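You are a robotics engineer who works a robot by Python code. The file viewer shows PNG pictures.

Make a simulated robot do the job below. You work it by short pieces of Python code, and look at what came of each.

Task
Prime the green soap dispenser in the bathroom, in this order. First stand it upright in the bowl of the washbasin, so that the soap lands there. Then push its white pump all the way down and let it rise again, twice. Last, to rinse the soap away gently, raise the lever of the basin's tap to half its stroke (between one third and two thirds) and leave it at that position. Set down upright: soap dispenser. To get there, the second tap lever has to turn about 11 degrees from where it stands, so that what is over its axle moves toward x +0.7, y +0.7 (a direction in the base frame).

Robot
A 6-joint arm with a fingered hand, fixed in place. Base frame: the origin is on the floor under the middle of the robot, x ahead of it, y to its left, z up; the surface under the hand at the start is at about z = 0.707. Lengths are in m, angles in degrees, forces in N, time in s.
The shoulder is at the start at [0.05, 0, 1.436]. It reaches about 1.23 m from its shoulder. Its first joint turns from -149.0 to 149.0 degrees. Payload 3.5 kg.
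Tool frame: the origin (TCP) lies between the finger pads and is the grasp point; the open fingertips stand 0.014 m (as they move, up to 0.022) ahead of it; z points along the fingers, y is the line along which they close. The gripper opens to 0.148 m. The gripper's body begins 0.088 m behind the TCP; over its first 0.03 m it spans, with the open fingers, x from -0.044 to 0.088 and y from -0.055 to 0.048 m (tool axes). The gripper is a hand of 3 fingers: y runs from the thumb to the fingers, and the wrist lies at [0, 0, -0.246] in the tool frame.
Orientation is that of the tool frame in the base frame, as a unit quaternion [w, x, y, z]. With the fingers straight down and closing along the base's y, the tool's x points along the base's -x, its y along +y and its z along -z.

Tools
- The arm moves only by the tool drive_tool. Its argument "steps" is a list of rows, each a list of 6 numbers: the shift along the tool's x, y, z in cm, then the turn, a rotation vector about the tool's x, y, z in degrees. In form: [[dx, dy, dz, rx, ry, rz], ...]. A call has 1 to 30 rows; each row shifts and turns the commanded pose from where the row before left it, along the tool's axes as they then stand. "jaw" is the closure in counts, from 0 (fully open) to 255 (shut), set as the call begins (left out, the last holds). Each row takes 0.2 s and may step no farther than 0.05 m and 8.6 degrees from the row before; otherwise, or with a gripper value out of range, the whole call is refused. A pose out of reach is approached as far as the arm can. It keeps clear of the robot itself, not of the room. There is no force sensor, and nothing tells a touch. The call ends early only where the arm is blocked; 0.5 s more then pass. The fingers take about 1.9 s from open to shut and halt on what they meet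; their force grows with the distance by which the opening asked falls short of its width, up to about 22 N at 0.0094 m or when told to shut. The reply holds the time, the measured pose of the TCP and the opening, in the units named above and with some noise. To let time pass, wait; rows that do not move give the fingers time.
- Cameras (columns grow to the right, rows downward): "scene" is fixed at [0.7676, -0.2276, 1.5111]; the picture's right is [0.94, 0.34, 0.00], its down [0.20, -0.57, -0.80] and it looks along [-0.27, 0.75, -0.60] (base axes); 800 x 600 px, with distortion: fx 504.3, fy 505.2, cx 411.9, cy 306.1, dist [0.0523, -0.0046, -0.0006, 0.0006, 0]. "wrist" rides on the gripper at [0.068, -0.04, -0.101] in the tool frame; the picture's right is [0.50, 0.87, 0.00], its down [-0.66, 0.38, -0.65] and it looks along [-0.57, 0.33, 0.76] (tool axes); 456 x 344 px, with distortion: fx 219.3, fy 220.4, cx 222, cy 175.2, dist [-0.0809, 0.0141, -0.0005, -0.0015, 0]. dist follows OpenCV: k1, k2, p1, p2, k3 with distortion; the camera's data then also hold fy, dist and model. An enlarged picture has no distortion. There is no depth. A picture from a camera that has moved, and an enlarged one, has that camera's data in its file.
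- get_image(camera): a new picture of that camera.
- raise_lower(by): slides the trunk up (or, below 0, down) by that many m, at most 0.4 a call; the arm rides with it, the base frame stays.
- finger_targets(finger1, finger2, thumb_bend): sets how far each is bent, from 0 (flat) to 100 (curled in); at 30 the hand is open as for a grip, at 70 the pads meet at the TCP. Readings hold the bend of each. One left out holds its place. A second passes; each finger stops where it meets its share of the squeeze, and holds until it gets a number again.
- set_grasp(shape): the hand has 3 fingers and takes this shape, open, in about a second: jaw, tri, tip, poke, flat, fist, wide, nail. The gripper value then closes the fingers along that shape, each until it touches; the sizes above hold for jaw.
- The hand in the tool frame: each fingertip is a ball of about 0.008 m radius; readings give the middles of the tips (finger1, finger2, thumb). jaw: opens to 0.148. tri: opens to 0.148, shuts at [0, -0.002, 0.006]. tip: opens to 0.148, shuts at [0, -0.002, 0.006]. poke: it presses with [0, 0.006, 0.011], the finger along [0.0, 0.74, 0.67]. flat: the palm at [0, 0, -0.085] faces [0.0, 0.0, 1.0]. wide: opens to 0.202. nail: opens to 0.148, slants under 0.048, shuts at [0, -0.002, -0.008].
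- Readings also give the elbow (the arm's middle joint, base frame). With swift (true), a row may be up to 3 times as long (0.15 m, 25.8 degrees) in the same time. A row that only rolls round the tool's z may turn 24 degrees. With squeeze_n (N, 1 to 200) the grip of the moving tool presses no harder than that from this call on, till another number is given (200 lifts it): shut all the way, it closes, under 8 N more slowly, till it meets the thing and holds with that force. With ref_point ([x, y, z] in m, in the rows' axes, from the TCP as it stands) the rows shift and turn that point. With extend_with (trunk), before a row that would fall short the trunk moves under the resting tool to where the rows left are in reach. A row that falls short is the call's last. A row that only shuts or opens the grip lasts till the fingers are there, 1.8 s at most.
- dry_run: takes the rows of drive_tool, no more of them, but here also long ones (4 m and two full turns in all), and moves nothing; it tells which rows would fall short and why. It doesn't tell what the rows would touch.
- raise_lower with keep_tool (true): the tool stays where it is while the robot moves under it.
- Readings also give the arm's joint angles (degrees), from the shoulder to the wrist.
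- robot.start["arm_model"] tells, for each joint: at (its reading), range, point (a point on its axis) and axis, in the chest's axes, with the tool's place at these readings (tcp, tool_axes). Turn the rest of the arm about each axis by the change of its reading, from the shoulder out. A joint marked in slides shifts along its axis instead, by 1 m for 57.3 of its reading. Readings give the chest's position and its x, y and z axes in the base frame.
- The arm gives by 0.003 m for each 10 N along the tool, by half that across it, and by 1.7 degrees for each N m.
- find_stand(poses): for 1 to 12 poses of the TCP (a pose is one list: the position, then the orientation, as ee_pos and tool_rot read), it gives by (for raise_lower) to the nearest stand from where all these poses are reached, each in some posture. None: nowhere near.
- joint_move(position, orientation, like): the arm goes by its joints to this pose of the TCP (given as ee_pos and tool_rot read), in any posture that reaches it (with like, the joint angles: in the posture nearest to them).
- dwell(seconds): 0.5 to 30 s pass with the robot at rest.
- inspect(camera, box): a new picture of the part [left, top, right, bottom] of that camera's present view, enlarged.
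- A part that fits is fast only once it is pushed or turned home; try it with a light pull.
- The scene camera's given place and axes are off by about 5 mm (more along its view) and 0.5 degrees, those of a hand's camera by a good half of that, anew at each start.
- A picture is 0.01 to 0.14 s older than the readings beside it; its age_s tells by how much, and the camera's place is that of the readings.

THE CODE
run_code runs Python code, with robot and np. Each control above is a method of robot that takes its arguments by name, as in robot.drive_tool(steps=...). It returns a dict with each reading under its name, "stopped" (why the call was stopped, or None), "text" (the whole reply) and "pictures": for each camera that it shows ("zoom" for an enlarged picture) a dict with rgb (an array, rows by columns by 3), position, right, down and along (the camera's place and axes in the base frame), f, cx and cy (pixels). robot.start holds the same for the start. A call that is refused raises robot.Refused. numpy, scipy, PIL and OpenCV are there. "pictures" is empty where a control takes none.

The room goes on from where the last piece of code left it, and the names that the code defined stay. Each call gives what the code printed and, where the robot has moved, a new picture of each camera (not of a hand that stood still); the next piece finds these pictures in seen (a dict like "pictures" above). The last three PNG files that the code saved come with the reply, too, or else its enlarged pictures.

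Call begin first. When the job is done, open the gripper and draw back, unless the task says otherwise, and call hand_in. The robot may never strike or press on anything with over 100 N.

Request:
begin()

```text
The code runs in /workdir/runs/start0.
clock: 0.0
ee_pos: [0.5683, 0.4087, 1.1909]
tool_rot: [-0.001, 0.0, 1.0, 0.0]
opening: 0.1482
shape: jaw
bend: [30.0, 30.0, 30.0]
fingertips: [[0.0708, 0.0405, 0.006], [-0.0707, 0.0403, 0.0061], [-0.0002, -0.0821, 0.007]]
joint angles: [-38.2, 0.0, 6.2, 6.4, 0.0, -90.0, -51.7]
elbow: [0.4906, 0.3458, 1.4369]
trunk travel left (down, up): [-0.951, 0.019]
chest position: [0.0012, 0.0002, 1.436]
chest axes: [[1.0, -0.0002, 0.0], [0.0002, 1.0, -0.0001], [0.0, 0.0001, 1.0]]
at 0 s; pictures: scene, wrist
```

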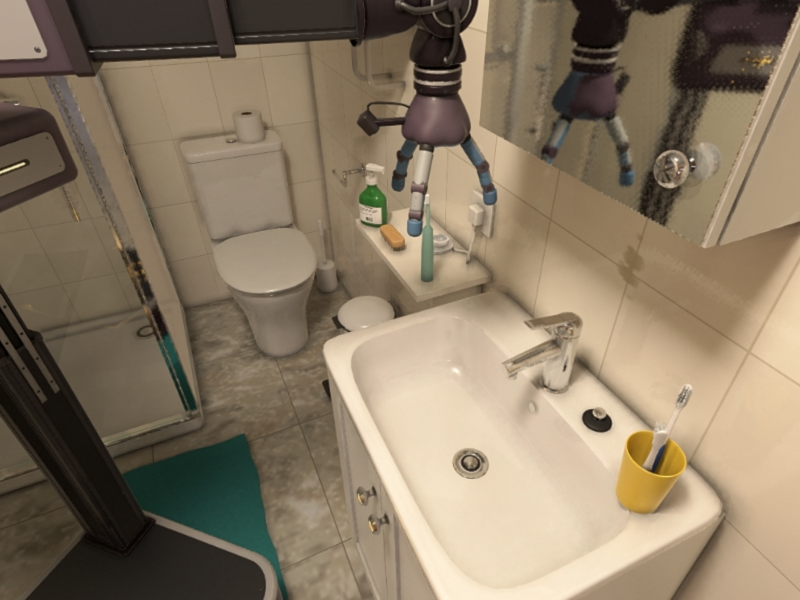

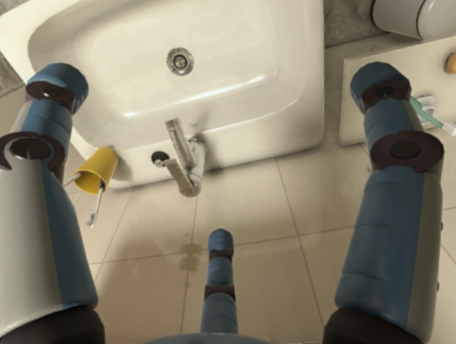

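```python
import json
for k,v in robot.start.items():
    if k=='pictures':
        for c,p in v.items():
            print(c,{a:b for a,b in p.items() if a!='rgb'})
    else: print(k,v)
r1=robot.inspect(camera='scene',box=[320,140,520,300])
r2=robot.inspect(camera='scene',box=[480,290,640,430])
print(r1['text'])
print({a:b for a,b in r1['pictures']['zoom'].items() if a!='rgb'})
```

```text
stopped None
text clock: 0.0
ee_pos: [0.5683, 0.4087, 1.1909]
tool_rot: [-0.001, 0.0, 1.0, 0.0]
opening: 0.1482
shape: jaw
bend: [30.0, 30.0, 30.0]
fingertips: [[0.0708, 0.0405, 0.006], [-0.0707, 0.0403, 0.0061], [-0.0002, -0.0821, 0.007]]
joint angles: [-38.2, 0.0, 6.2, 6.4, 0.0, -90.0, -51.7]
elbow: [0.4906, 0.3458, 1.4369]
trunk travel left (down, up): [-0.951, 0.019]
chest position: [0.0012, 0.0002, 1.436]
chest axes: [[1.0, -0.0002, 0.0], [0.0002, 1.0, -0.0001], [0.0, 0.0001, 1.0]]
clock 0.0
ee_pos [0.5683, 0.4087, 1.1909]
tool_rot [-0.001, 0.0, 1.0, 0.0]
opening 0.1482
shape jaw
bend [30.0, 30.0, 30.0]
fingertips [[0.0708, 0.0405, 0.006], [-0.0707, 0.0403, 0.0061], [-0.0002, -0.0821, 0.007]]
joint angles [-38.2, 0.0, 6.2, 6.4, 0.0, -90.0, -51.7]
elbow [0.4906, 0.3458, 1.4369]
trunk travel left (down, up) [-0.951, 0.019]
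chest position [0.0012, 0.0002, 1.436]
chest axes [[1.0, -0.0002, 0.0], [0.0002, 1.0, -0.0001], [0.0, 0.0001, 1.0]]
scene {'position': array([ 0.7676, -0.2276,  1.5111]), 'right': array([0.9408, 0.3391, 0.    ]), 'down': array([ 0.2045, -0.5674, -0.7976]), 'along': array([-0.2705,  0.7503, -0.6032]), 'f': 504.3, 'cx': 411.9, 'cy': 306.1, 'fy': 505.2, 'dist': array([ 0.0523, -0.0046, -0.0006,  0.0006,  0.    ]), 'model': 'radial', 'age_s': 0.072}
wrist {'position': array([0.4994, 0.3691, 1.2912]), 'right': array([-5.001e-01,  8.660e-01, -3.000e-04]), 'down': array([0.6551, 0.3784, 0.654 ]), 'along': array([ 0.5664,  0.3268, -0.7566]), 'f': 219.3, 'cx': 222.0, 'cy': 175.2, 'fy': 220.4, 'dist': array([-0.0809,  0.0141, -0.0005, -0.0015,  0.    ]), 'model': 'radial', 'age_s': 0.052}
arm_model {'at': [-38.25, 0.0, 6.19, 6.4, 0.0, -90.0, -51.74], 'range': [[-147.0, 147.0], [0.0, 0.0], [0.0, 16.0], [0.0, 16.0], [-164.0, 164.0], [-115.0, 115.0], [-172.0, 172.0]], 'point': [[0.0501, -0.0002, -0.1099], [0.0501, -0.0002, 0.0001], [0.3863, 0.2649, 0.0001], [0.4897, 0.3464, 0.0001], [0.4897, 0.3464, 0.0001], [0.5682, 0.4083, 0.0001], [0.5682, 0.4083, -0.0649]], 'axis': [[0.0, 0.0001, -1.0], [0.0, 0.0, 0.0], [0.7853, 0.6191, 0.0], [0.7853, 0.6191, 0.0], [0.7853, 0.6191, 0.0], [0.6191, -0.7853, 0.0], [0.0, 0.0, -1.0]], 'slides': [False, False, True, True, False, False, False], 'tcp': [0.5682, 0.4083, -0.2456], 'tool_axes': [[-1.0, 0.0003, 0.0], [0.0003, 1.0, 0.0], [0.0, 0.0, -1.0]]}
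3.79 times; it has an f, cx and cy of its own
{'position': array([ 0.7676, -0.2276,  1.5111]), 'right': array([0.9408, 0.3391, 0.    ]), 'down': array([ 0.2045, -0.5674, -0.7976]), 'along': array([-0.2705,  0.7503, -0.6032]), 'f': 1911.5, 'cx': 369.5, 'cy': 624.6, 'age_s': 0.072}
at 0 s; pictures: 002_zoom.png, 003_zoom.png
```

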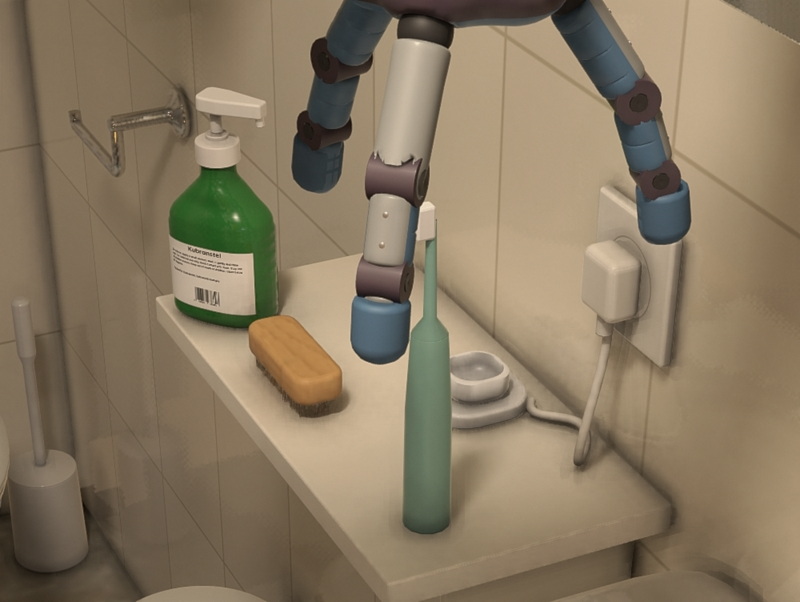

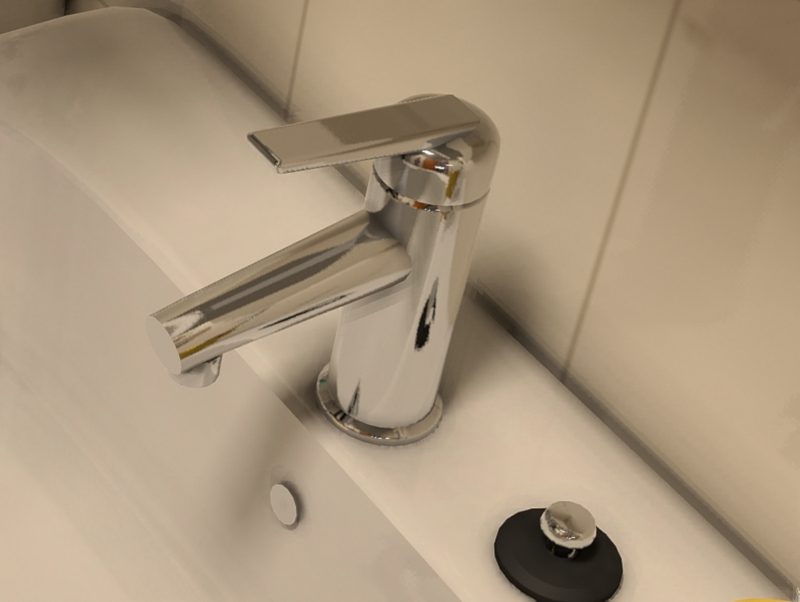

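```python
import cv2
from PIL import Image
from scipy.spatial.transform import Rotation as Rot
np.set_printoptions(precision=4,suppress=True)
def ray(p,u,v):
    if 'dist' in p and p['dist'] is not None:
        K=np.array([[p['f'],0,p['cx']],[0,p.get('fy',p['f']),p['cy']],[0,0,1]])
        x,y=cv2.undistortPointsIter(np.array([[[u,v]]],float),K,np.array(p['dist']),None,None,(3,100,1e-9))[0,0]
    else:
        x,y=(u-p['cx'])/p['f'],(v-p['cy'])/p.get('fy',p['f'])
    d=np.array(p['right'])*x+np.array(p['down'])*y+np.array(p['along'])
    return np.array(p['position'],float),d/np.linalg.norm(d)
def proj(p,P):
    P=np.atleast_2d(P)-p['position']
    c=np.stack([P@p['right'],P@p['down'],P@p['along']],1)
    K=np.array([[p['f'],0,p['cx']],[0,p.get('fy',p['f']),p['cy']],[0,0,1]])
    d=np.array(p['dist']) if 'dist' in p else np.zeros(5)
    return cv2.projectPoints(c.astype(float),np.zeros(3),np.zeros(3),K,d)[0][:,0]
def tri(*obs):
    A=np.zeros((3,3));b=np.zeros(3);rs=[]
    for p,u,v in obs:
        o,d=ray(p,u,v);M=np.eye(3)-np.outer(d,d);A+=M;b+=M@o;rs.append((o,M))
    X=np.linalg.solve(A,b)
    return X,[round(float(np.linalg.norm(M@(X-o))),4) for o,M in rs]
def onz(p,u,v,z):
    o,d=ray(p,u,v);return o+d*(z-o[2])/d[2]
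def q2R(q): return Rot.from_quat([q[1],q[2],q[3],q[0]]).as_matrix()
def R2q(R):
    q=Rot.from_matrix(R).as_quat();return [float(q[3]),float(q[0]),float(q[1]),float(q[2])]
S0=robot.start['pictures']['scene'];W0=robot.start['pictures']['wrist']
ZS1=r1['pictures']['zoom'];ZS2=r2['pictures']['zoom']
print('drain',tri((S0,470,463),(W0,180,61)))
a=robot.inspect(camera='wrist',box=[130,100,250,210]);ZW1=a['pictures']['zoom']
b=robot.inspect(camera='wrist',box=[300,0,456,170]);ZW2=b['pictures']['zoom']
```

```text
drain (array([0.6702, 0.3483, 0.7103]), [0.0043, 0.0043])
at 0 s; pictures: 004_zoom.png, 005_zoom.png
```

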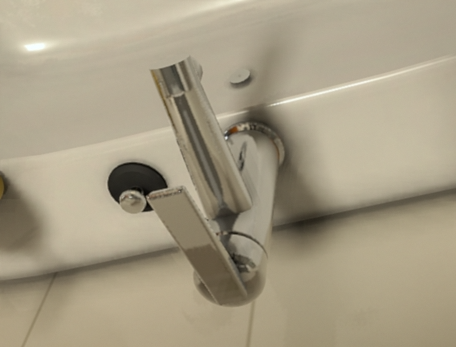

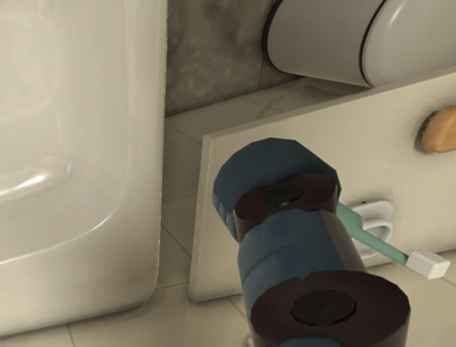

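```python
print('lever far',tri((ZS2,249,134),(ZW1,183,186)))
print('lever near',tri((ZS2,279,167),(ZW1,148,195)))
print('overflow',tri((ZS2,283,504),(ZW1,240,76)))
print('plug knob',tri((ZS2,568,523),(ZW1,132,201)))
print('spout tip',tri((ZS2,166,342),(ZW1,170,72)))
print('shelf front corner',tri((ZS1,390,594),(ZW2,207,137)))
print('shelf back corner',tri((ZS1,669,503),(ZW2,194,299)))
print('toothbrush head',tri((ZS1,428,208),(ZW2,440,266)))
for z in (0.82,0.85,0.88):
    print(z,'bottle base',onz(ZS1,210,322,z),onz(ZS1,158,297,z),onz(ZS1,390,594,z),onz(ZS1,669,503,z))
```

```text
lever far (array([0.7204, 0.4103, 1.0122]), [0.0044, 0.0044])
lever near (array([0.7342, 0.3964, 1.012 ]), [0.0036, 0.0036])
overflow (array([0.759 , 0.4371, 0.8014]), [0.0034, 0.0034])
plug knob (array([0.8638, 0.4003, 0.8692]), [0.0033, 0.0033])
spout tip (array([0.707 , 0.3824, 0.9314]), [0.0014, 0.0014])
shelf front corner (array([0.468 , 0.6223, 0.8505]), [0.0057, 0.0057])
shelf back corner (array([0.6024, 0.7672, 0.8515]), [0.0054, 0.0054])
toothbrush head (array([0.4565, 0.7174, 1.0474]), [0.0062, 0.0062])
0.82 bottle base [0.215  0.9488 0.82  ] [0.1607 0.9724 0.82  ] [0.459  0.6655 0.82  ] [0.5973 0.8226 0.82  ]
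0.85 bottle base [0.239  0.8977 0.85  ] [0.1871 0.9203 0.85  ] [0.4724 0.6267 0.85  ] [0.6047 0.777  0.85  ]
0.88 bottle base [0.2629 0.8466 0.88  ] [0.2134 0.8682 0.88  ] [0.4858 0.588  0.88  ] [0.6121 0.7314 0.88  ]
at 0 s; pictures: none, as the robot has not moved
```

```python
st=dict(robot.start)
def upd(r):
    global st
    st=r
    if r.get('stopped'): print('STOPPED:',r['stopped'])
    return r
def pose(): return np.array(st['ee_pos']),q2R(st['tool_rot'])
def rows_between(p0,R0,p1,R1,step=0.03,astep=6,n=None):
    rv=Rot.from_matrix(R0.T@R1).as_rotvec()
    if n is None: n=int(max(1,np.ceil(np.linalg.norm(p1-p0)/step),np.ceil(np.degrees(np.linalg.norm(rv))/astep)))
    rows=[];R=R0.copy();dR=Rot.from_rotvec(rv/n).as_matrix()
    for i in range(n):
        d=R.T@((p1-p0)/n)
        rows.append([float(x) for x in list(d*100)+list(np.degrees(rv/n))]);R=R@dR
    return rows
cmd=[np.array(robot.start['ee_pos']),q2R(robot.start['tool_rot'])]
def show():
    print('t',st['clock'],'pos',st['ee_pos'],'q',st['tool_rot'],'open',st['opening'],'bend',st['bend'],'J',st['joint angles'],'chestz',st['chest position'][2])
def move(p1,R1=None,step=0.03,astep=6,from_cmd=False,**kw):
    p0,R0=(cmd if from_cmd else pose())
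    p1=np.array(p1,float);R1=R0 if R1 is None else R1
    rows=rows_between(p0,R0,p1,R1,step,astep)
    for i in range(0,len(rows),30):
        r=upd(robot.drive_tool(steps=rows[i:i+30],**kw))
        if r.get('stopped'): break
    cmd[0],cmd[1]=p1.copy(),R1.copy()
    show();return r
def dry(p1,R1=None,p0=None,R0=None,step=0.03):
    if p0 is None:p0,R0=pose()
    R1=R0 if R1 is None else R1
    print(robot.dry_run(steps=rows_between(p0,R0,np.array(p1,float),R1,step,8)[:30])['text'])
def Rz(a): return Rot.from_euler('z',a,degrees=True).as_matrix()
Rdown=np.array([[-1,0,0],[0,1,0],[0,0,-1.]])
dry([0.5683,0.4087,1.0])
dry([0.17,0.72,1.19],Rz(35)@Rdown)
for s in (1.15,1.2,1.25):
    for uv in [(703,247),(480,124),(800,222)]:
        o,d=ray(S0,*uv);t=(s-o[0]-o[1])/(d[0]+d[1]);print(s,uv,o+t*d)
```

```text
would fall short: row 1, 2, 3, 4, 5, 6, 7 (row 1: the arm can't take that pose from this posture; short by 0.027 m and 0.0 degrees; no clear posture reaches the last pose from here; with extend_with the robot looks for a place from which the rows are in reach)
fingertips at the last pose, as now bent (base frame): [[0.498, 0.449, 0.993], [0.64, 0.449, 0.993], [0.569, 0.326, 0.993]]
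every row is in reach
fingertips at the last pose, as now bent (base frame): [[0.088, 0.712, 1.181], [0.204, 0.794, 1.182], [0.217, 0.652, 1.182]]
1.15 (703, 247) [0.8847 0.2653 1.2608]
1.15 (480, 124) [0.5976 0.5524 1.2626]
1.15 (800, 222) [0.9305 0.2195 1.3174]
1.2 (703, 247) [0.8943 0.3057 1.2403]
1.2 (480, 124) [0.5836 0.6164 1.2422]
1.2 (800, 222) [0.9439 0.2561 1.3015]
1.25 (703, 247) [0.9039 0.3461 1.2198]
1.25 (480, 124) [0.5697 0.6803 1.2219]
1.25 (800, 222) [0.9572 0.2928 1.2856]
at 0 s; pictures: scene, wrist
```

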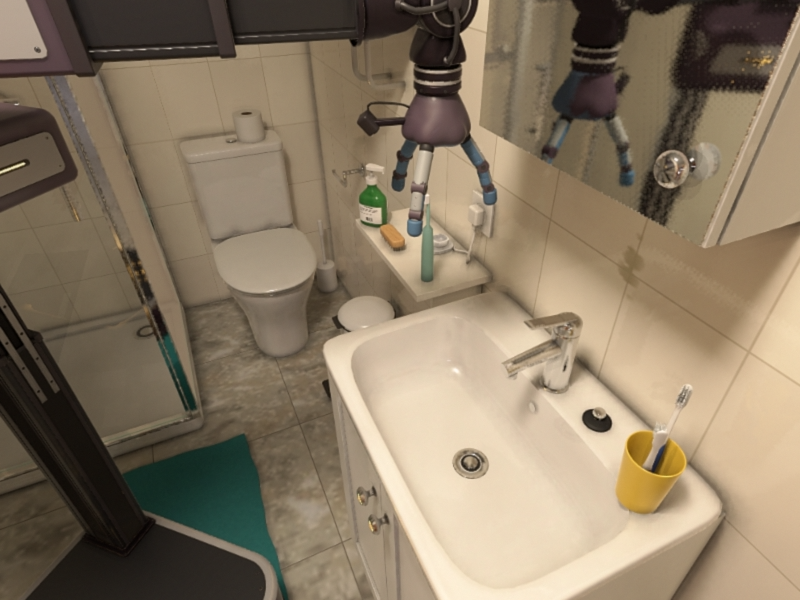

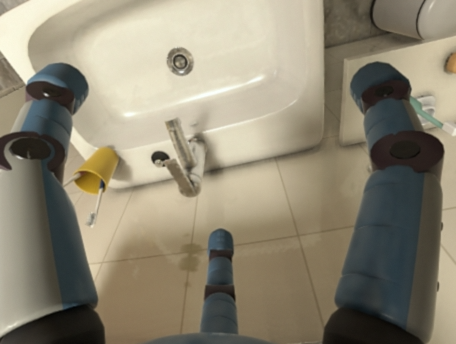

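```python
r=move([0.17,0.72,1.191],Rz(35)@Rdown)
WA=r['pictures']['wrist'];SA=r['pictures']['scene']
```

```text
t 4.2 pos [0.1683, 0.72, 1.1898] q [0.004, -0.303, 0.953, -0.002] open 0.1482 bend [30.0, 30.0, 30.0] J [-80.7, 0.0, 8.2, 8.4, -0.5, -90.0, -44.5] chestz 1.436
Traceback (most recent call last):
  File "code5", line 3, in <module>
    WA=r['pictures']['wrist'];SA=r['pictures']['scene']
       ~~~~~~~~~~~~~^^^^^^^^^
KeyError: 'wrist'
at 4 s; pictures: scene, wrist
```

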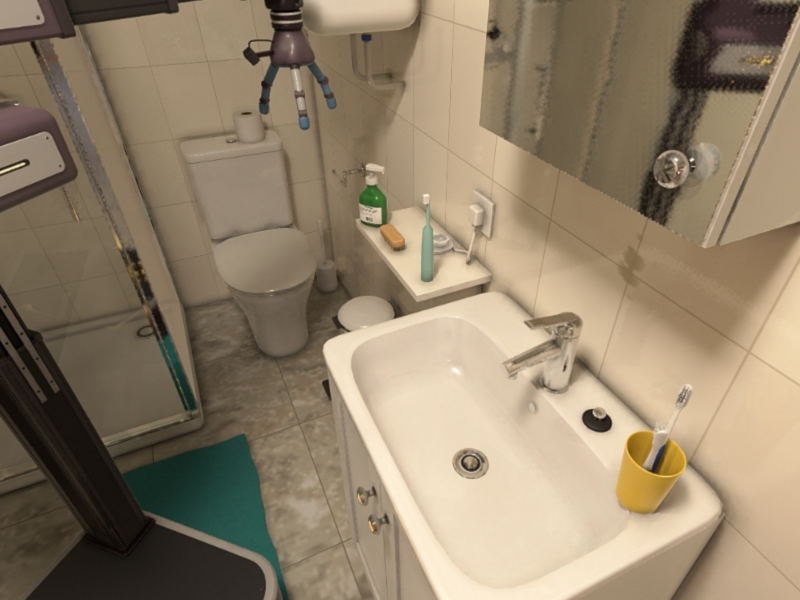

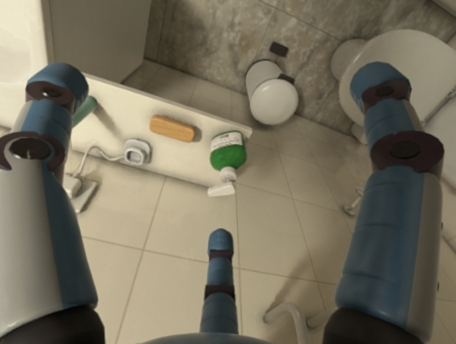

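```python
WA=seen['wrist']
def zoom(cam,box): return robot.inspect(camera=cam,box=box)['pictures']['zoom']
def save(p,name,s=2):
    im=Image.fromarray(p['rgb']);im.resize((im.width*s,im.height*s),Image.BICUBIC).save(name)
ZWA=zoom('wrist',[180,120,280,205]);save(ZWA,'a.png')
ZSA=zoom('scene',[320,150,430,240]);save(ZSA,'b.png',1)
print(ZWA['rgb'].shape,ZSA['rgb'].shape)
```

```text
(347, 456, 3) (602, 800, 3)
at 4 s; pictures: a.png, b.png
```

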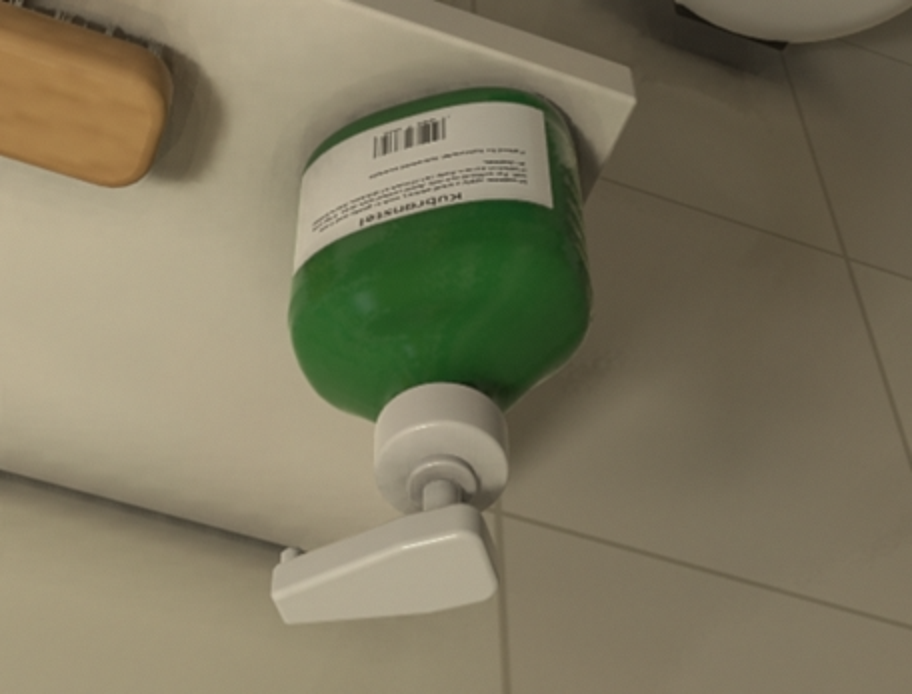

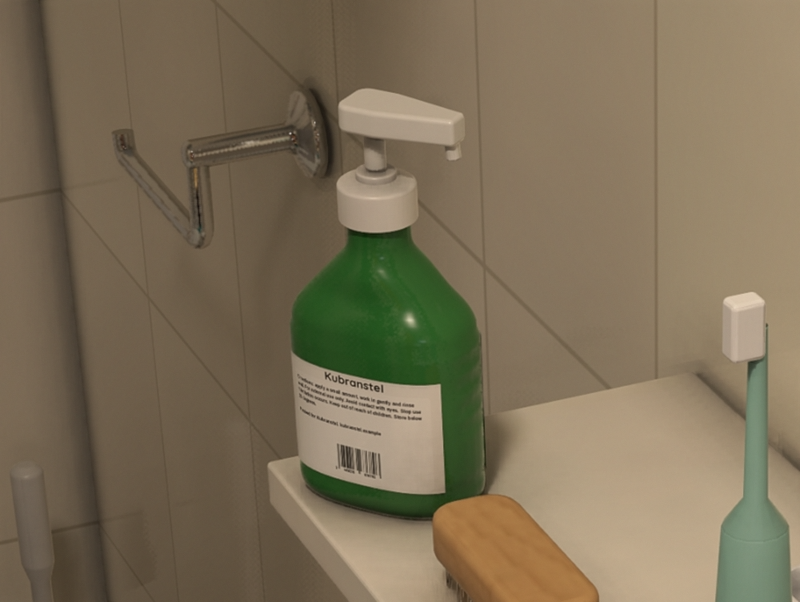

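```python
def T(name,a,b): 
    X,e=tri((ZSA,*a),(ZWA,b[0]/2,b[1]/2));print(name,X,e);return X
T('shelf corner',(268,464),(634,101))
T('nozzle',(453,153),(291,553))
T('stem base',(375,168),(441,500))
T('label TL',(292,352),(552,207))
T('label TR',(441,384),(294,272))
T('label BR',(444,493),(304,172))
T('label BL',(299,460),(545,110))
T('barcode',(359,463),(410,137))
T('head top back',(362,97),(465,575))
T('head top tip',(458,115),(285,612))
T('collar top centre',(377,182),(441,468))
```

```text
shelf corner [0.1876 0.9074 0.853 ] [0.0043, 0.0043]
nozzle [0.2809 0.8976 1.0032] [0.0043, 0.0043]
stem base [0.2463 0.9049 0.9911] [0.0024, 0.0024]
label TL [0.2099 0.8922 0.9135] [0.0042, 0.0042]
label TR [0.2778 0.8828 0.9146] [0.0047, 0.0047]
label BR [0.2772 0.8824 0.8675] [0.0047, 0.0047]
label BL [0.2092 0.8927 0.8656] [0.0044, 0.0044]
barcode [0.2429 0.8787 0.8771] [0.0041, 0.0041]
head top back [0.2416 0.9057 1.0177] [0.0032, 0.0032]
head top tip [0.2829 0.9004 1.0177] [0.0037, 0.0037]
collar top centre [0.2461 0.9032 0.9847] [0.0043, 0.0043]
at 4 s; pictures: none, as the robot has not moved
```

```python
def onwall(p,u,v,s):
    o,d=ray(p,u,v);t=(s-o[0]-o[1])/(d[0]+d[1]);return o+t*d
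SA=seen['scene']
Z=zoom('scene',[220,0,440,150]);save(Z,'a.png',1)
for s in (1.38,1.2,1.1):
    print(s,[onwall(SA,u,v,s) for u,v in [(403,85),(418,20),(385,30),(310,30),(303,10)]])
Z2=zoom('wrist',[230,240,380,344]);save(Z2,'b.png',2)
```

```text
1.38 [array([0.2541, 1.1259, 1.1588]), array([0.3176, 1.0624, 1.3195]), array([0.173 , 1.207 , 1.2704]), array([-0.3667,  1.7467,  1.1617]), array([-0.416 ,  1.796 ,  1.2194])]
1.2 [array([0.3642, 0.8358, 1.2343]), array([0.414 , 0.786 , 1.3605]), array([0.3004, 0.8996, 1.322 ]), array([-0.1237,  1.3237,  1.2366]), array([-0.1624,  1.3624,  1.2819])]
1.1 [array([0.4253, 0.6747, 1.2762]), array([0.4676, 0.6324, 1.3834]), array([0.3712, 0.7288, 1.3507]), array([0.0114, 1.0886, 1.2782]), array([-0.0215,  1.1215,  1.3166])]
at 4 s; pictures: a.png, b.png
```

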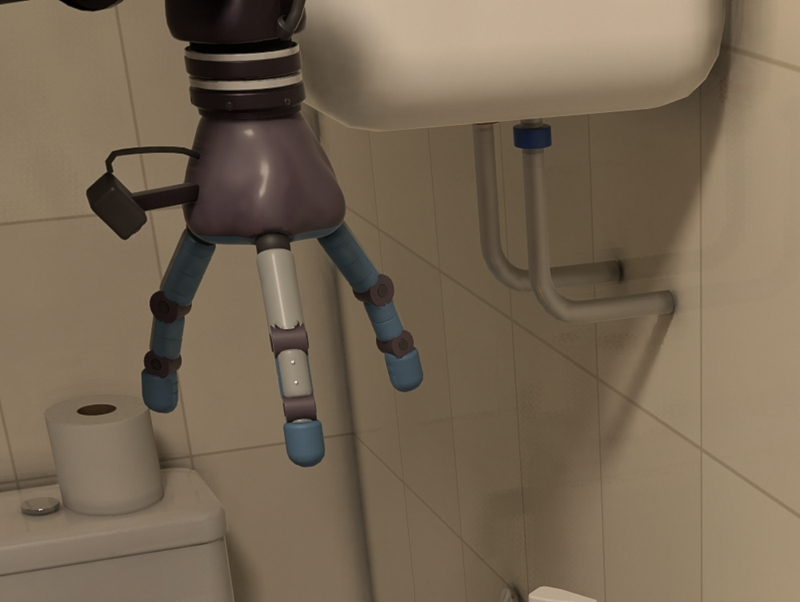

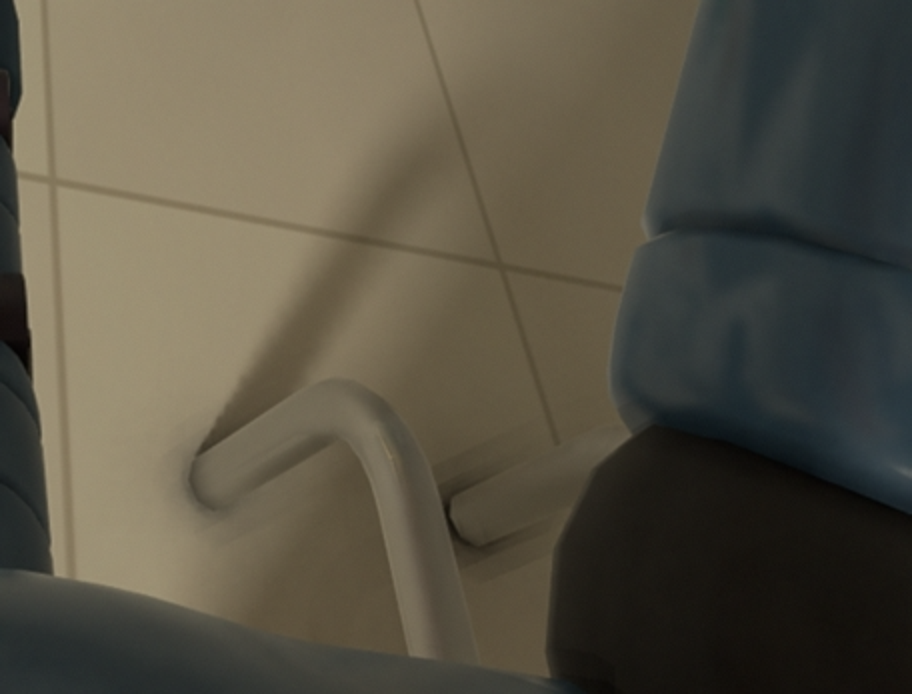

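```python
LW=0.246
def wrist():
    p,R=pose();return p-LW*R[:,2]
def rows_path(poses):
    rows=[]
    for (pa,Ra),(pb,Rb) in zip(poses[:-1],poses[1:]):
        rows.append([float(x) for x in list(Ra.T@(pb-pa)*100)+list(np.degrees(Rot.from_matrix(Ra.T@Rb).as_rotvec()))])
    return rows
def wpath(w0,R0,w1,R1,step=0.03,astep=5):
    rv=Rot.from_matrix(R0.T@R1).as_rotvec()
    n=int(max(1,np.ceil((np.linalg.norm(w1-w0)+LW*np.linalg.norm(np.cross(rv,[0,0,1])))/step),np.ceil(np.degrees(np.linalg.norm(rv))/astep)))
    out=[]
    for i in range(n+1):
        R=R0@Rot.from_rotvec(rv*i/n).as_matrix();out.append((w0+(w1-w0)*i/n+LW*R[:,2],R))
    return out
def wmove(xy,R1,step=0.03,astep=5,dryrun=False,**kw):
    p0,R0=pose();w0=p0-LW*R0[:,2];w1=np.array([xy[0],xy[1],w0[2]])
    rows=rows_path(wpath(w0,R0,w1,R1,step,astep))
    if dryrun:
        print(len(rows),robot.dry_run(steps=rows[:30])['text']);return
    for i in range(0,len(rows),30):
        r=upd(robot.drive_tool(steps=rows[i:i+30],**kw))
        if r.get('stopped'): break
    show();return r
def tilt(az,ang):
    # tilts a downward vector toward azimuth az
    ax=np.array([np.sin(np.radians(az)),-np.cos(np.radians(az)),0])
    return Rot.from_rotvec(ax*np.radians(ang)).as_matrix()
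R1=tilt(80,45)@Rz(50)@Rdown
print(R1[:,2])
wmove([0.13,0.47],R1,dryrun=True)
r=wmove([0.13,0.47],R1);print(r['text'])
```

```text
[ 0.1228  0.6964 -0.7071]
15 every row is in reach
fingertips at the last pose, as now bent (base frame): [[0.087, 0.629, 1.228], [0.173, 0.702, 1.315], [0.227, 0.604, 1.228]]
t 7.8 pos [0.1629, 0.6407, 1.2614] q [0.217, -0.389, 0.839, 0.314] open 0.1482 bend [30.0, 30.0, 30.0] J [-80.0, 0.0, 1.0, 1.1, 0.0, -45.1, -59.7] chestz 1.4355
clock: 7.8
ee_pos: [0.1629, 0.6407, 1.2614]
tool_rot: [0.217, -0.389, 0.839, 0.314]
opening: 0.1482
shape: jaw
bend: [30.0, 30.0, 30.0]
fingertips: [[0.0708, 0.0405, 0.006], [-0.0707, 0.0403, 0.0061], [-0.0002, -0.0821, 0.007]]
joint angles: [-80.0, 0.0, 1.0, 1.1, 0.0, -45.1, -59.7]
elbow: [0.1159, 0.3733, 1.4343]
joints allow a turn about the tool's z of: [230.0, -110.0]
trunk travel left (down, up): [-0.951, 0.019]
chest position: [-0.0001, 0.0004, 1.4355]
chest axes: [[1.0, 0.0, 0.0], [0.0, 1.0, -0.0002], [0.0, 0.0002, 1.0]]
at 8 s; pictures: scene, wrist
```

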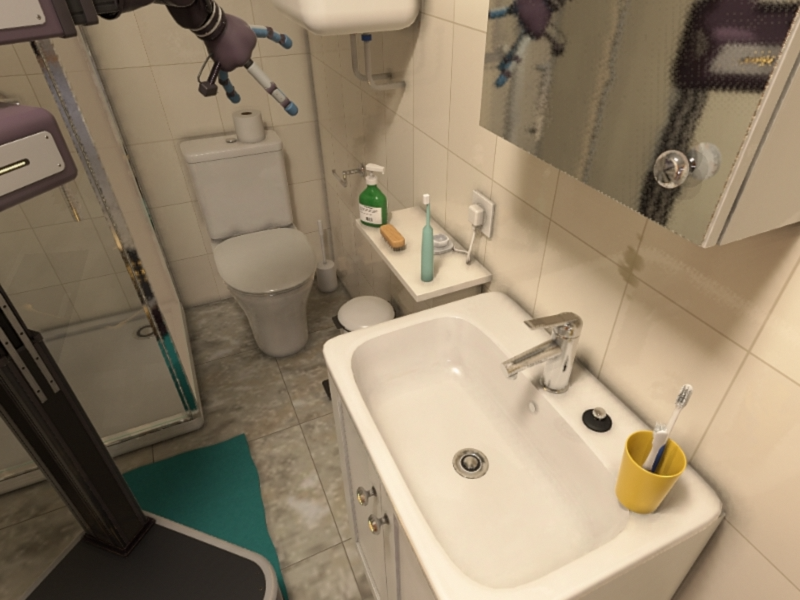

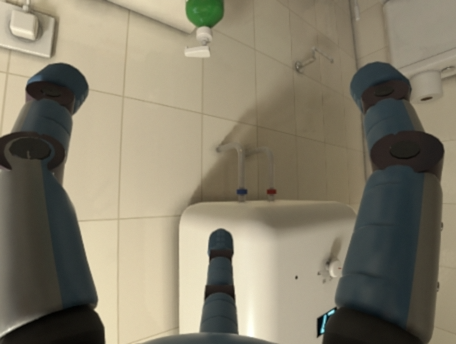

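```python
WB=seen['wrist'];SB=seen['scene']
def an(P):
    P=np.asarray(P);return np.array([(P[0]-P[1])/2**.5,(P[0]+P[1])/2**.5,P[2]])
def xy(a,n,z): return np.array([(a+n)/2**.5,(n-a)/2**.5,z])
X,e=tri((SB,366,37),(WB,242,192));print('blue',X,an(X),e)
X,e=tri((SB,404,84),(WB,217,149));print('pipe wall',X,an(X),e)
def draw(p,segs,name,s=2,col=(255,0,0)):
    im=cv2.resize(p['rgb'].copy(),None,fx=s,fy=s,interpolation=cv2.INTER_CUBIC)
    for sg in segs:
        sg=np.array(sg)
        pts=np.concatenate([np.linspace(a,b,10) for a,b in zip(sg[:-1],sg[1:])]) if len(sg)>1 else sg
        ok=(pts-p['position'])@p['along']>0.02
        if not ok.any(): continue
        uv=((proj(p,pts[ok])+0.5)*s-0.5)
        if len(uv)==1: cv2.circle(im,tuple(int(round(x)) for x in uv[0]),3,col,1)
        else: cv2.polylines(im,[np.clip(uv,-5000,5000).round().astype(np.int32)],False,col,1,cv2.LINE_AA)
    Image.fromarray(im).save(name)
def box(a0,a1,n0,n1,z0,z1):
    c=lambda z:[xy(a0,n0,z),xy(a1,n0,z),xy(a1,n1,z),xy(a0,n1,z),xy(a0,n0,z)]
    return [c(z0),c(z1)]+[[xy(a,n,z0),xy(a,n,z1)] for a in (a0,a1) for n in (n0,n1)]
Zh=zoom('scene',[240,0,440,150]);Zw=zoom('wrist',[160,130,380,300])
B=box(-0.85,-0.53,0.72,0.976,1.28,1.7)
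draw(Zh,B,'a.png',1);draw(Zw,B,'b.png',2)
```

```text
blue [0.1868 1.0503 1.2796] [-0.6105  0.8748  1.2796] [0.0005, 0.0005]
pipe wall [0.2614 1.1145 1.1619] [-0.6032  0.9729  1.1619] [0.0025, 0.0025]
at 8 s; pictures: a.png, b.png
```

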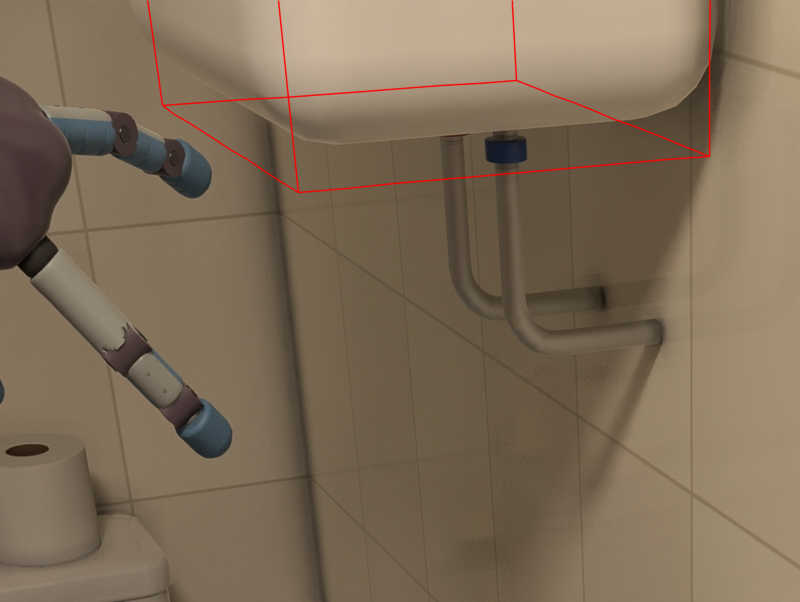

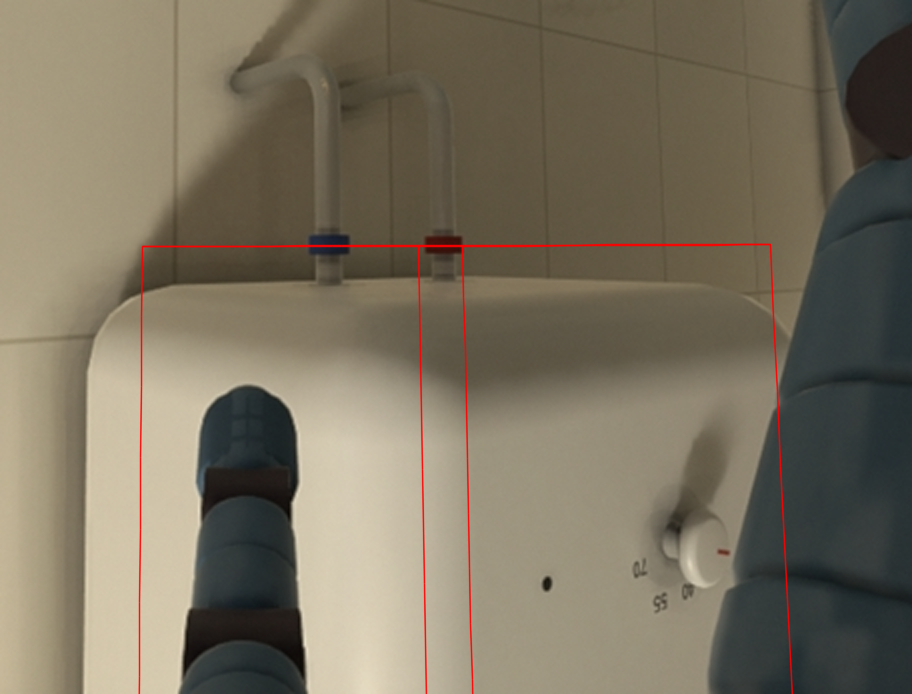

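```python
ZWB=zoom('wrist',[170,0,240,65])
RG=Rz(15)@Rdown
r=wmove([0.24,0.66],RG)
r=upd(robot.raise_lower(by=-0.15));show()
ZWC=zoom('wrist',[200,130,340,235])
save(ZWB,'a.png');
Zs=zoom('scene',[200,0,460,195]);save(Zs,'b.png',1)
```

```text
t 11.2 pos [0.239, 0.6612, 1.1885] q [0.002, -0.13, 0.992, 0.001] open 0.1482 bend [30.0, 30.0, 30.0] J [-74.1, 0.0, 6.9, 7.1, -0.1, -89.7, -30.9] chestz 1.4352
t 13.4 pos [0.2383, 0.6606, 1.04] q [0.002, -0.13, 0.992, 0.001] open 0.1482 bend [30.0, 30.0, 30.0] J [-74.1, 0.0, 7.0, 7.1, -0.1, -89.8, -30.8] chestz 1.286
at 13 s; pictures: scene, wrist, a.png, b.png
```

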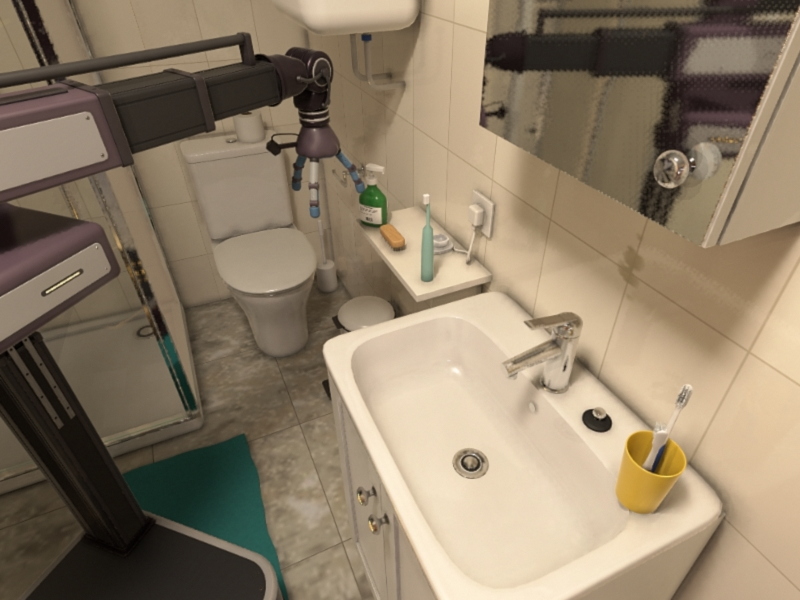

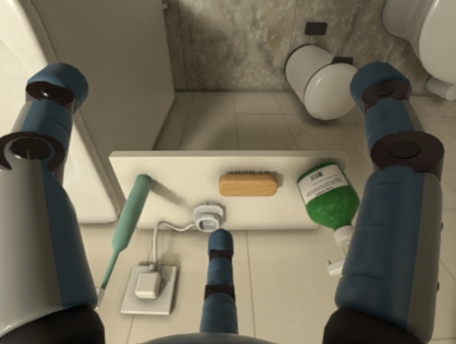

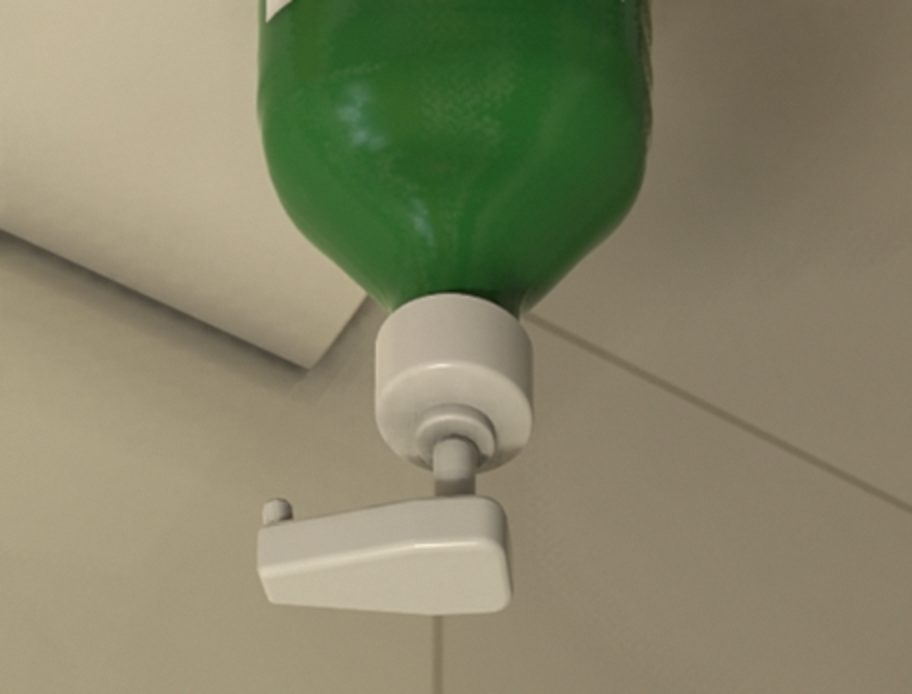

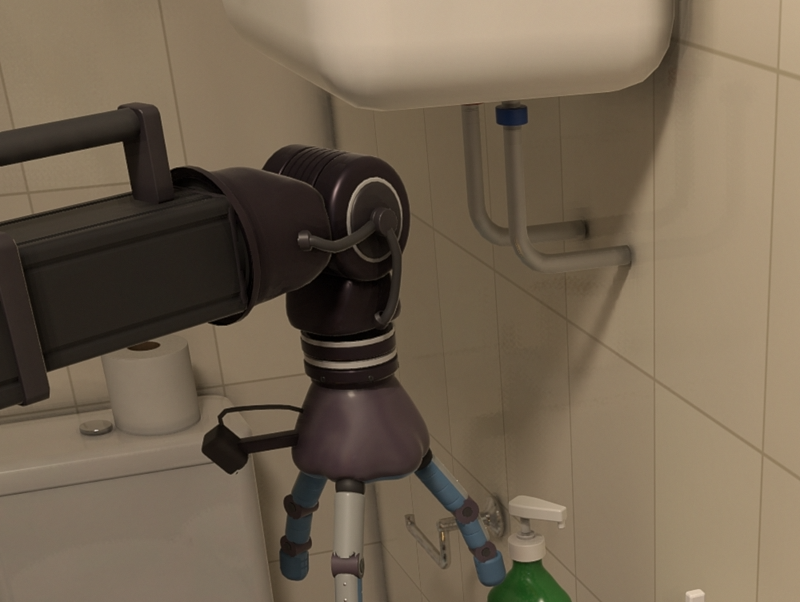

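```python
r=upd(robot.raise_lower(by=-0.054));show()
r=wmove([0.255,0.79],RG,step=0.02)
ZWD=zoom('wrist',[220,90,370,250]);save(ZWD,'a.png')
```

```text
t 14.7 pos [0.24, 0.6602, 0.985] q [0.002, -0.13, 0.992, 0.001] open 0.1482 bend [30.0, 30.0, 30.0] J [-74.1, 0.0, 7.0, 7.1, -0.1, -89.8, -30.9] chestz 1.2324
t 16.7 pos [0.2535, 0.79, 0.9864] q [0.002, -0.13, 0.992, 0.001] open 0.1482 bend [30.0, 30.0, 30.0] J [-75.6, 0.0, 10.7, 10.8, -0.1, -89.8, -29.3] chestz 1.2323
at 17 s; pictures: scene, wrist, a.png
```

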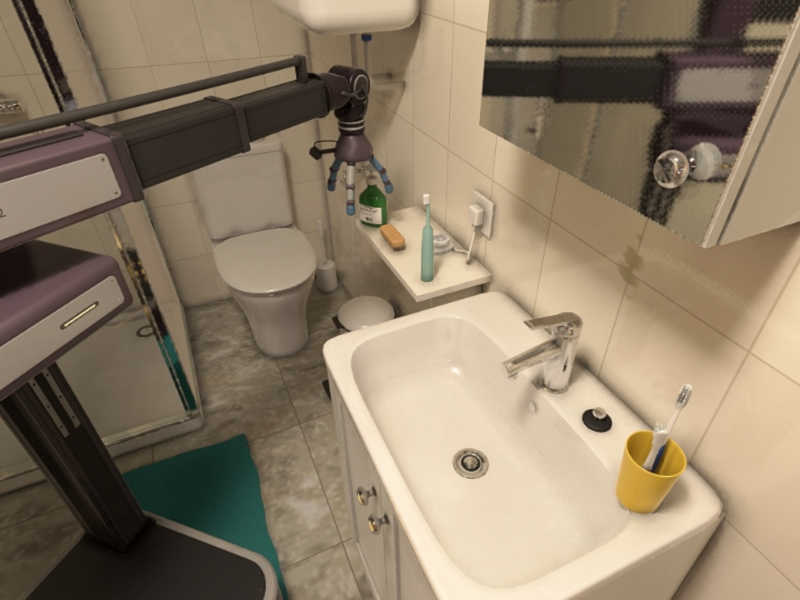

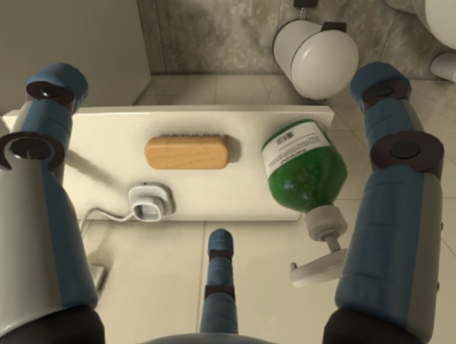

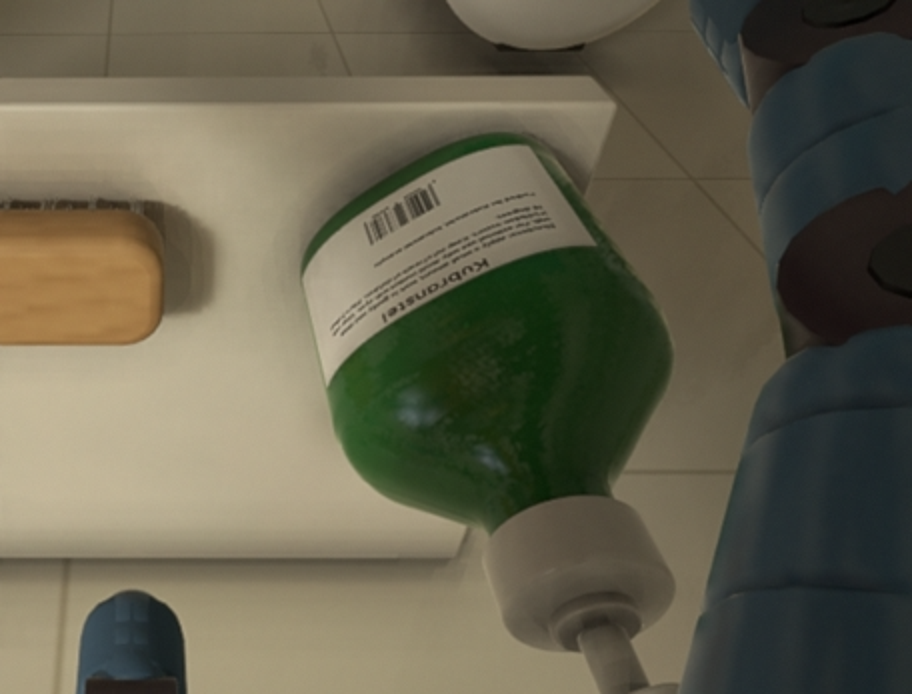

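```python
def h(p,u,v,s=2): return (p,(u+0.5)/s-0.5,(v+0.5)/s-0.5)
print('boss',tri(h(ZWA,441,487),h(ZWB,455,441),h(ZWD,598,630)))
print('TL',tri(h(ZWA,552,207),h(ZWD,596,246)))
print('TR',tri(h(ZWA,294,272),h(ZWD,329,385),h(ZWB,267,21)))
print('BL',tri(h(ZWA,545,110),h(ZWD,527,145)))
print('shelf corner',tri(h(ZWA,634,101),h(ZWD,616,103)))
def circ(c,r,z): 
    t=np.linspace(0,2*np.pi,25);return np.stack([c[0]+r*np.cos(t),c[1]+r*np.sin(t),np.full(25,z)],1)
c=tri(h(ZWA,441,487),h(ZWB,455,441),h(ZWD,598,630))[0]
segs=[circ(c,0.0165,c[2]-0.004),circ(c,0.0165,c[2]-0.026),circ(c,0.008,c[2])]
draw(ZWA,segs,'a.png');draw(ZWB,segs,'b.png');draw(ZWD,segs,'c.png')
```

```text
boss (array([0.2427, 0.9006, 0.9873]), [0.0016, 0.002, 0.0017])
TL (array([0.2054, 0.8866, 0.9143]), [0.0016, 0.0016])
TR (array([0.2768, 0.8845, 0.905 ]), [0.0008, 0.001, 0.0002])
BL (array([0.2052, 0.8885, 0.8639]), [0.0015, 0.0015])
shelf corner (array([0.1827, 0.8983, 0.8588]), [0.002, 0.002])
at 17 s; pictures: a.png, b.png, c.png
```

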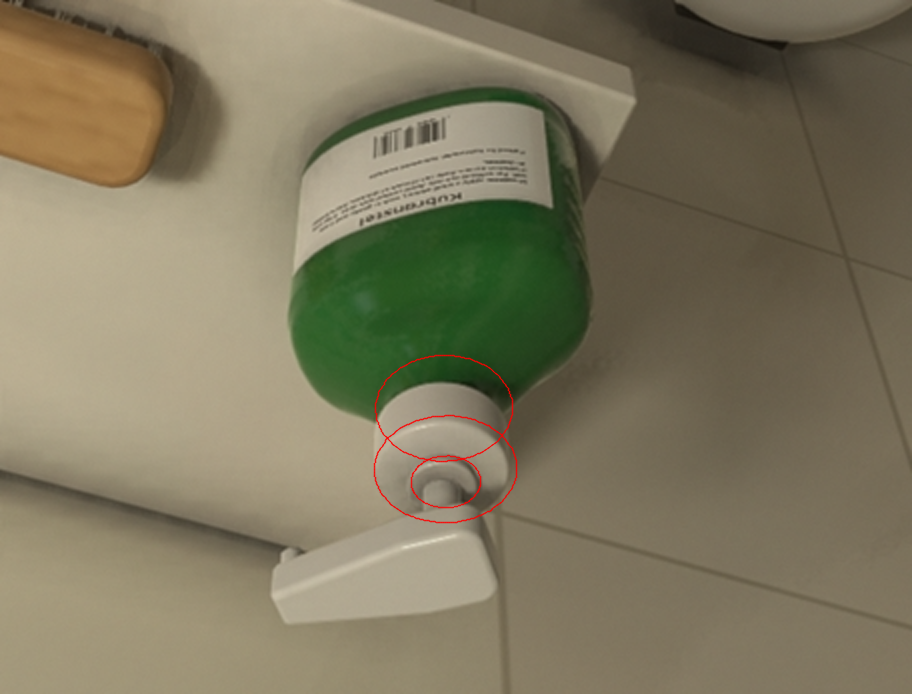

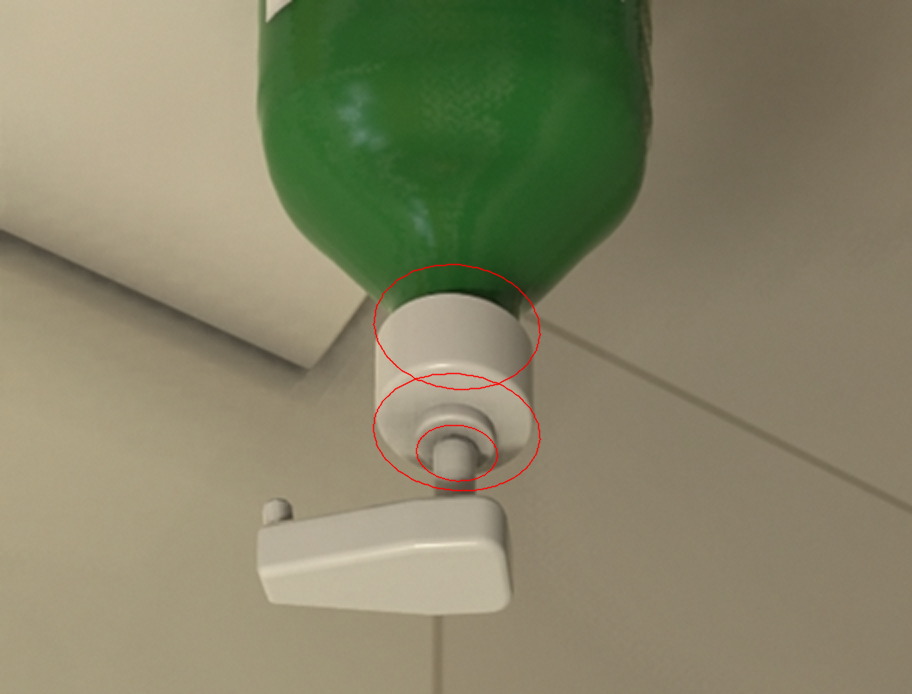

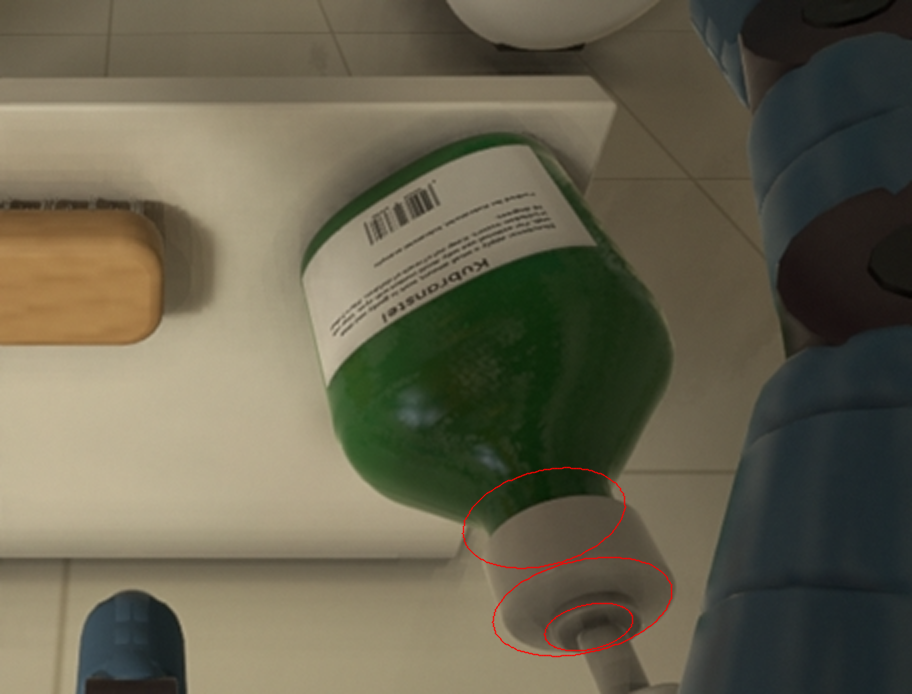

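```python
r=upd(robot.raise_lower(by=-0.002));show()
r=wmove([0.250,0.85],RG,step=0.012)
Z=zoom('scene',[280,20,460,240]);save(Z,'a.png',1)
```

```text
t 17.3 pos [0.2532, 0.7911, 0.984] q [0.002, -0.13, 0.992, 0.001] open 0.1482 bend [30.0, 30.0, 30.0] J [-75.6, 0.0, 10.7, 10.8, -0.1, -89.8, -29.3] chestz 1.2288
t 19.1 pos [0.2495, 0.8478, 0.984] q [-0.003, -0.129, 0.992, -0.001] open 0.1482 bend [30.0, 30.0, 30.0] J [-76.6, 0.0, 12.3, 12.5, 0.3, -90.1, -28.3] chestz 1.2302
at 19 s; pictures: scene, wrist, a.png
```

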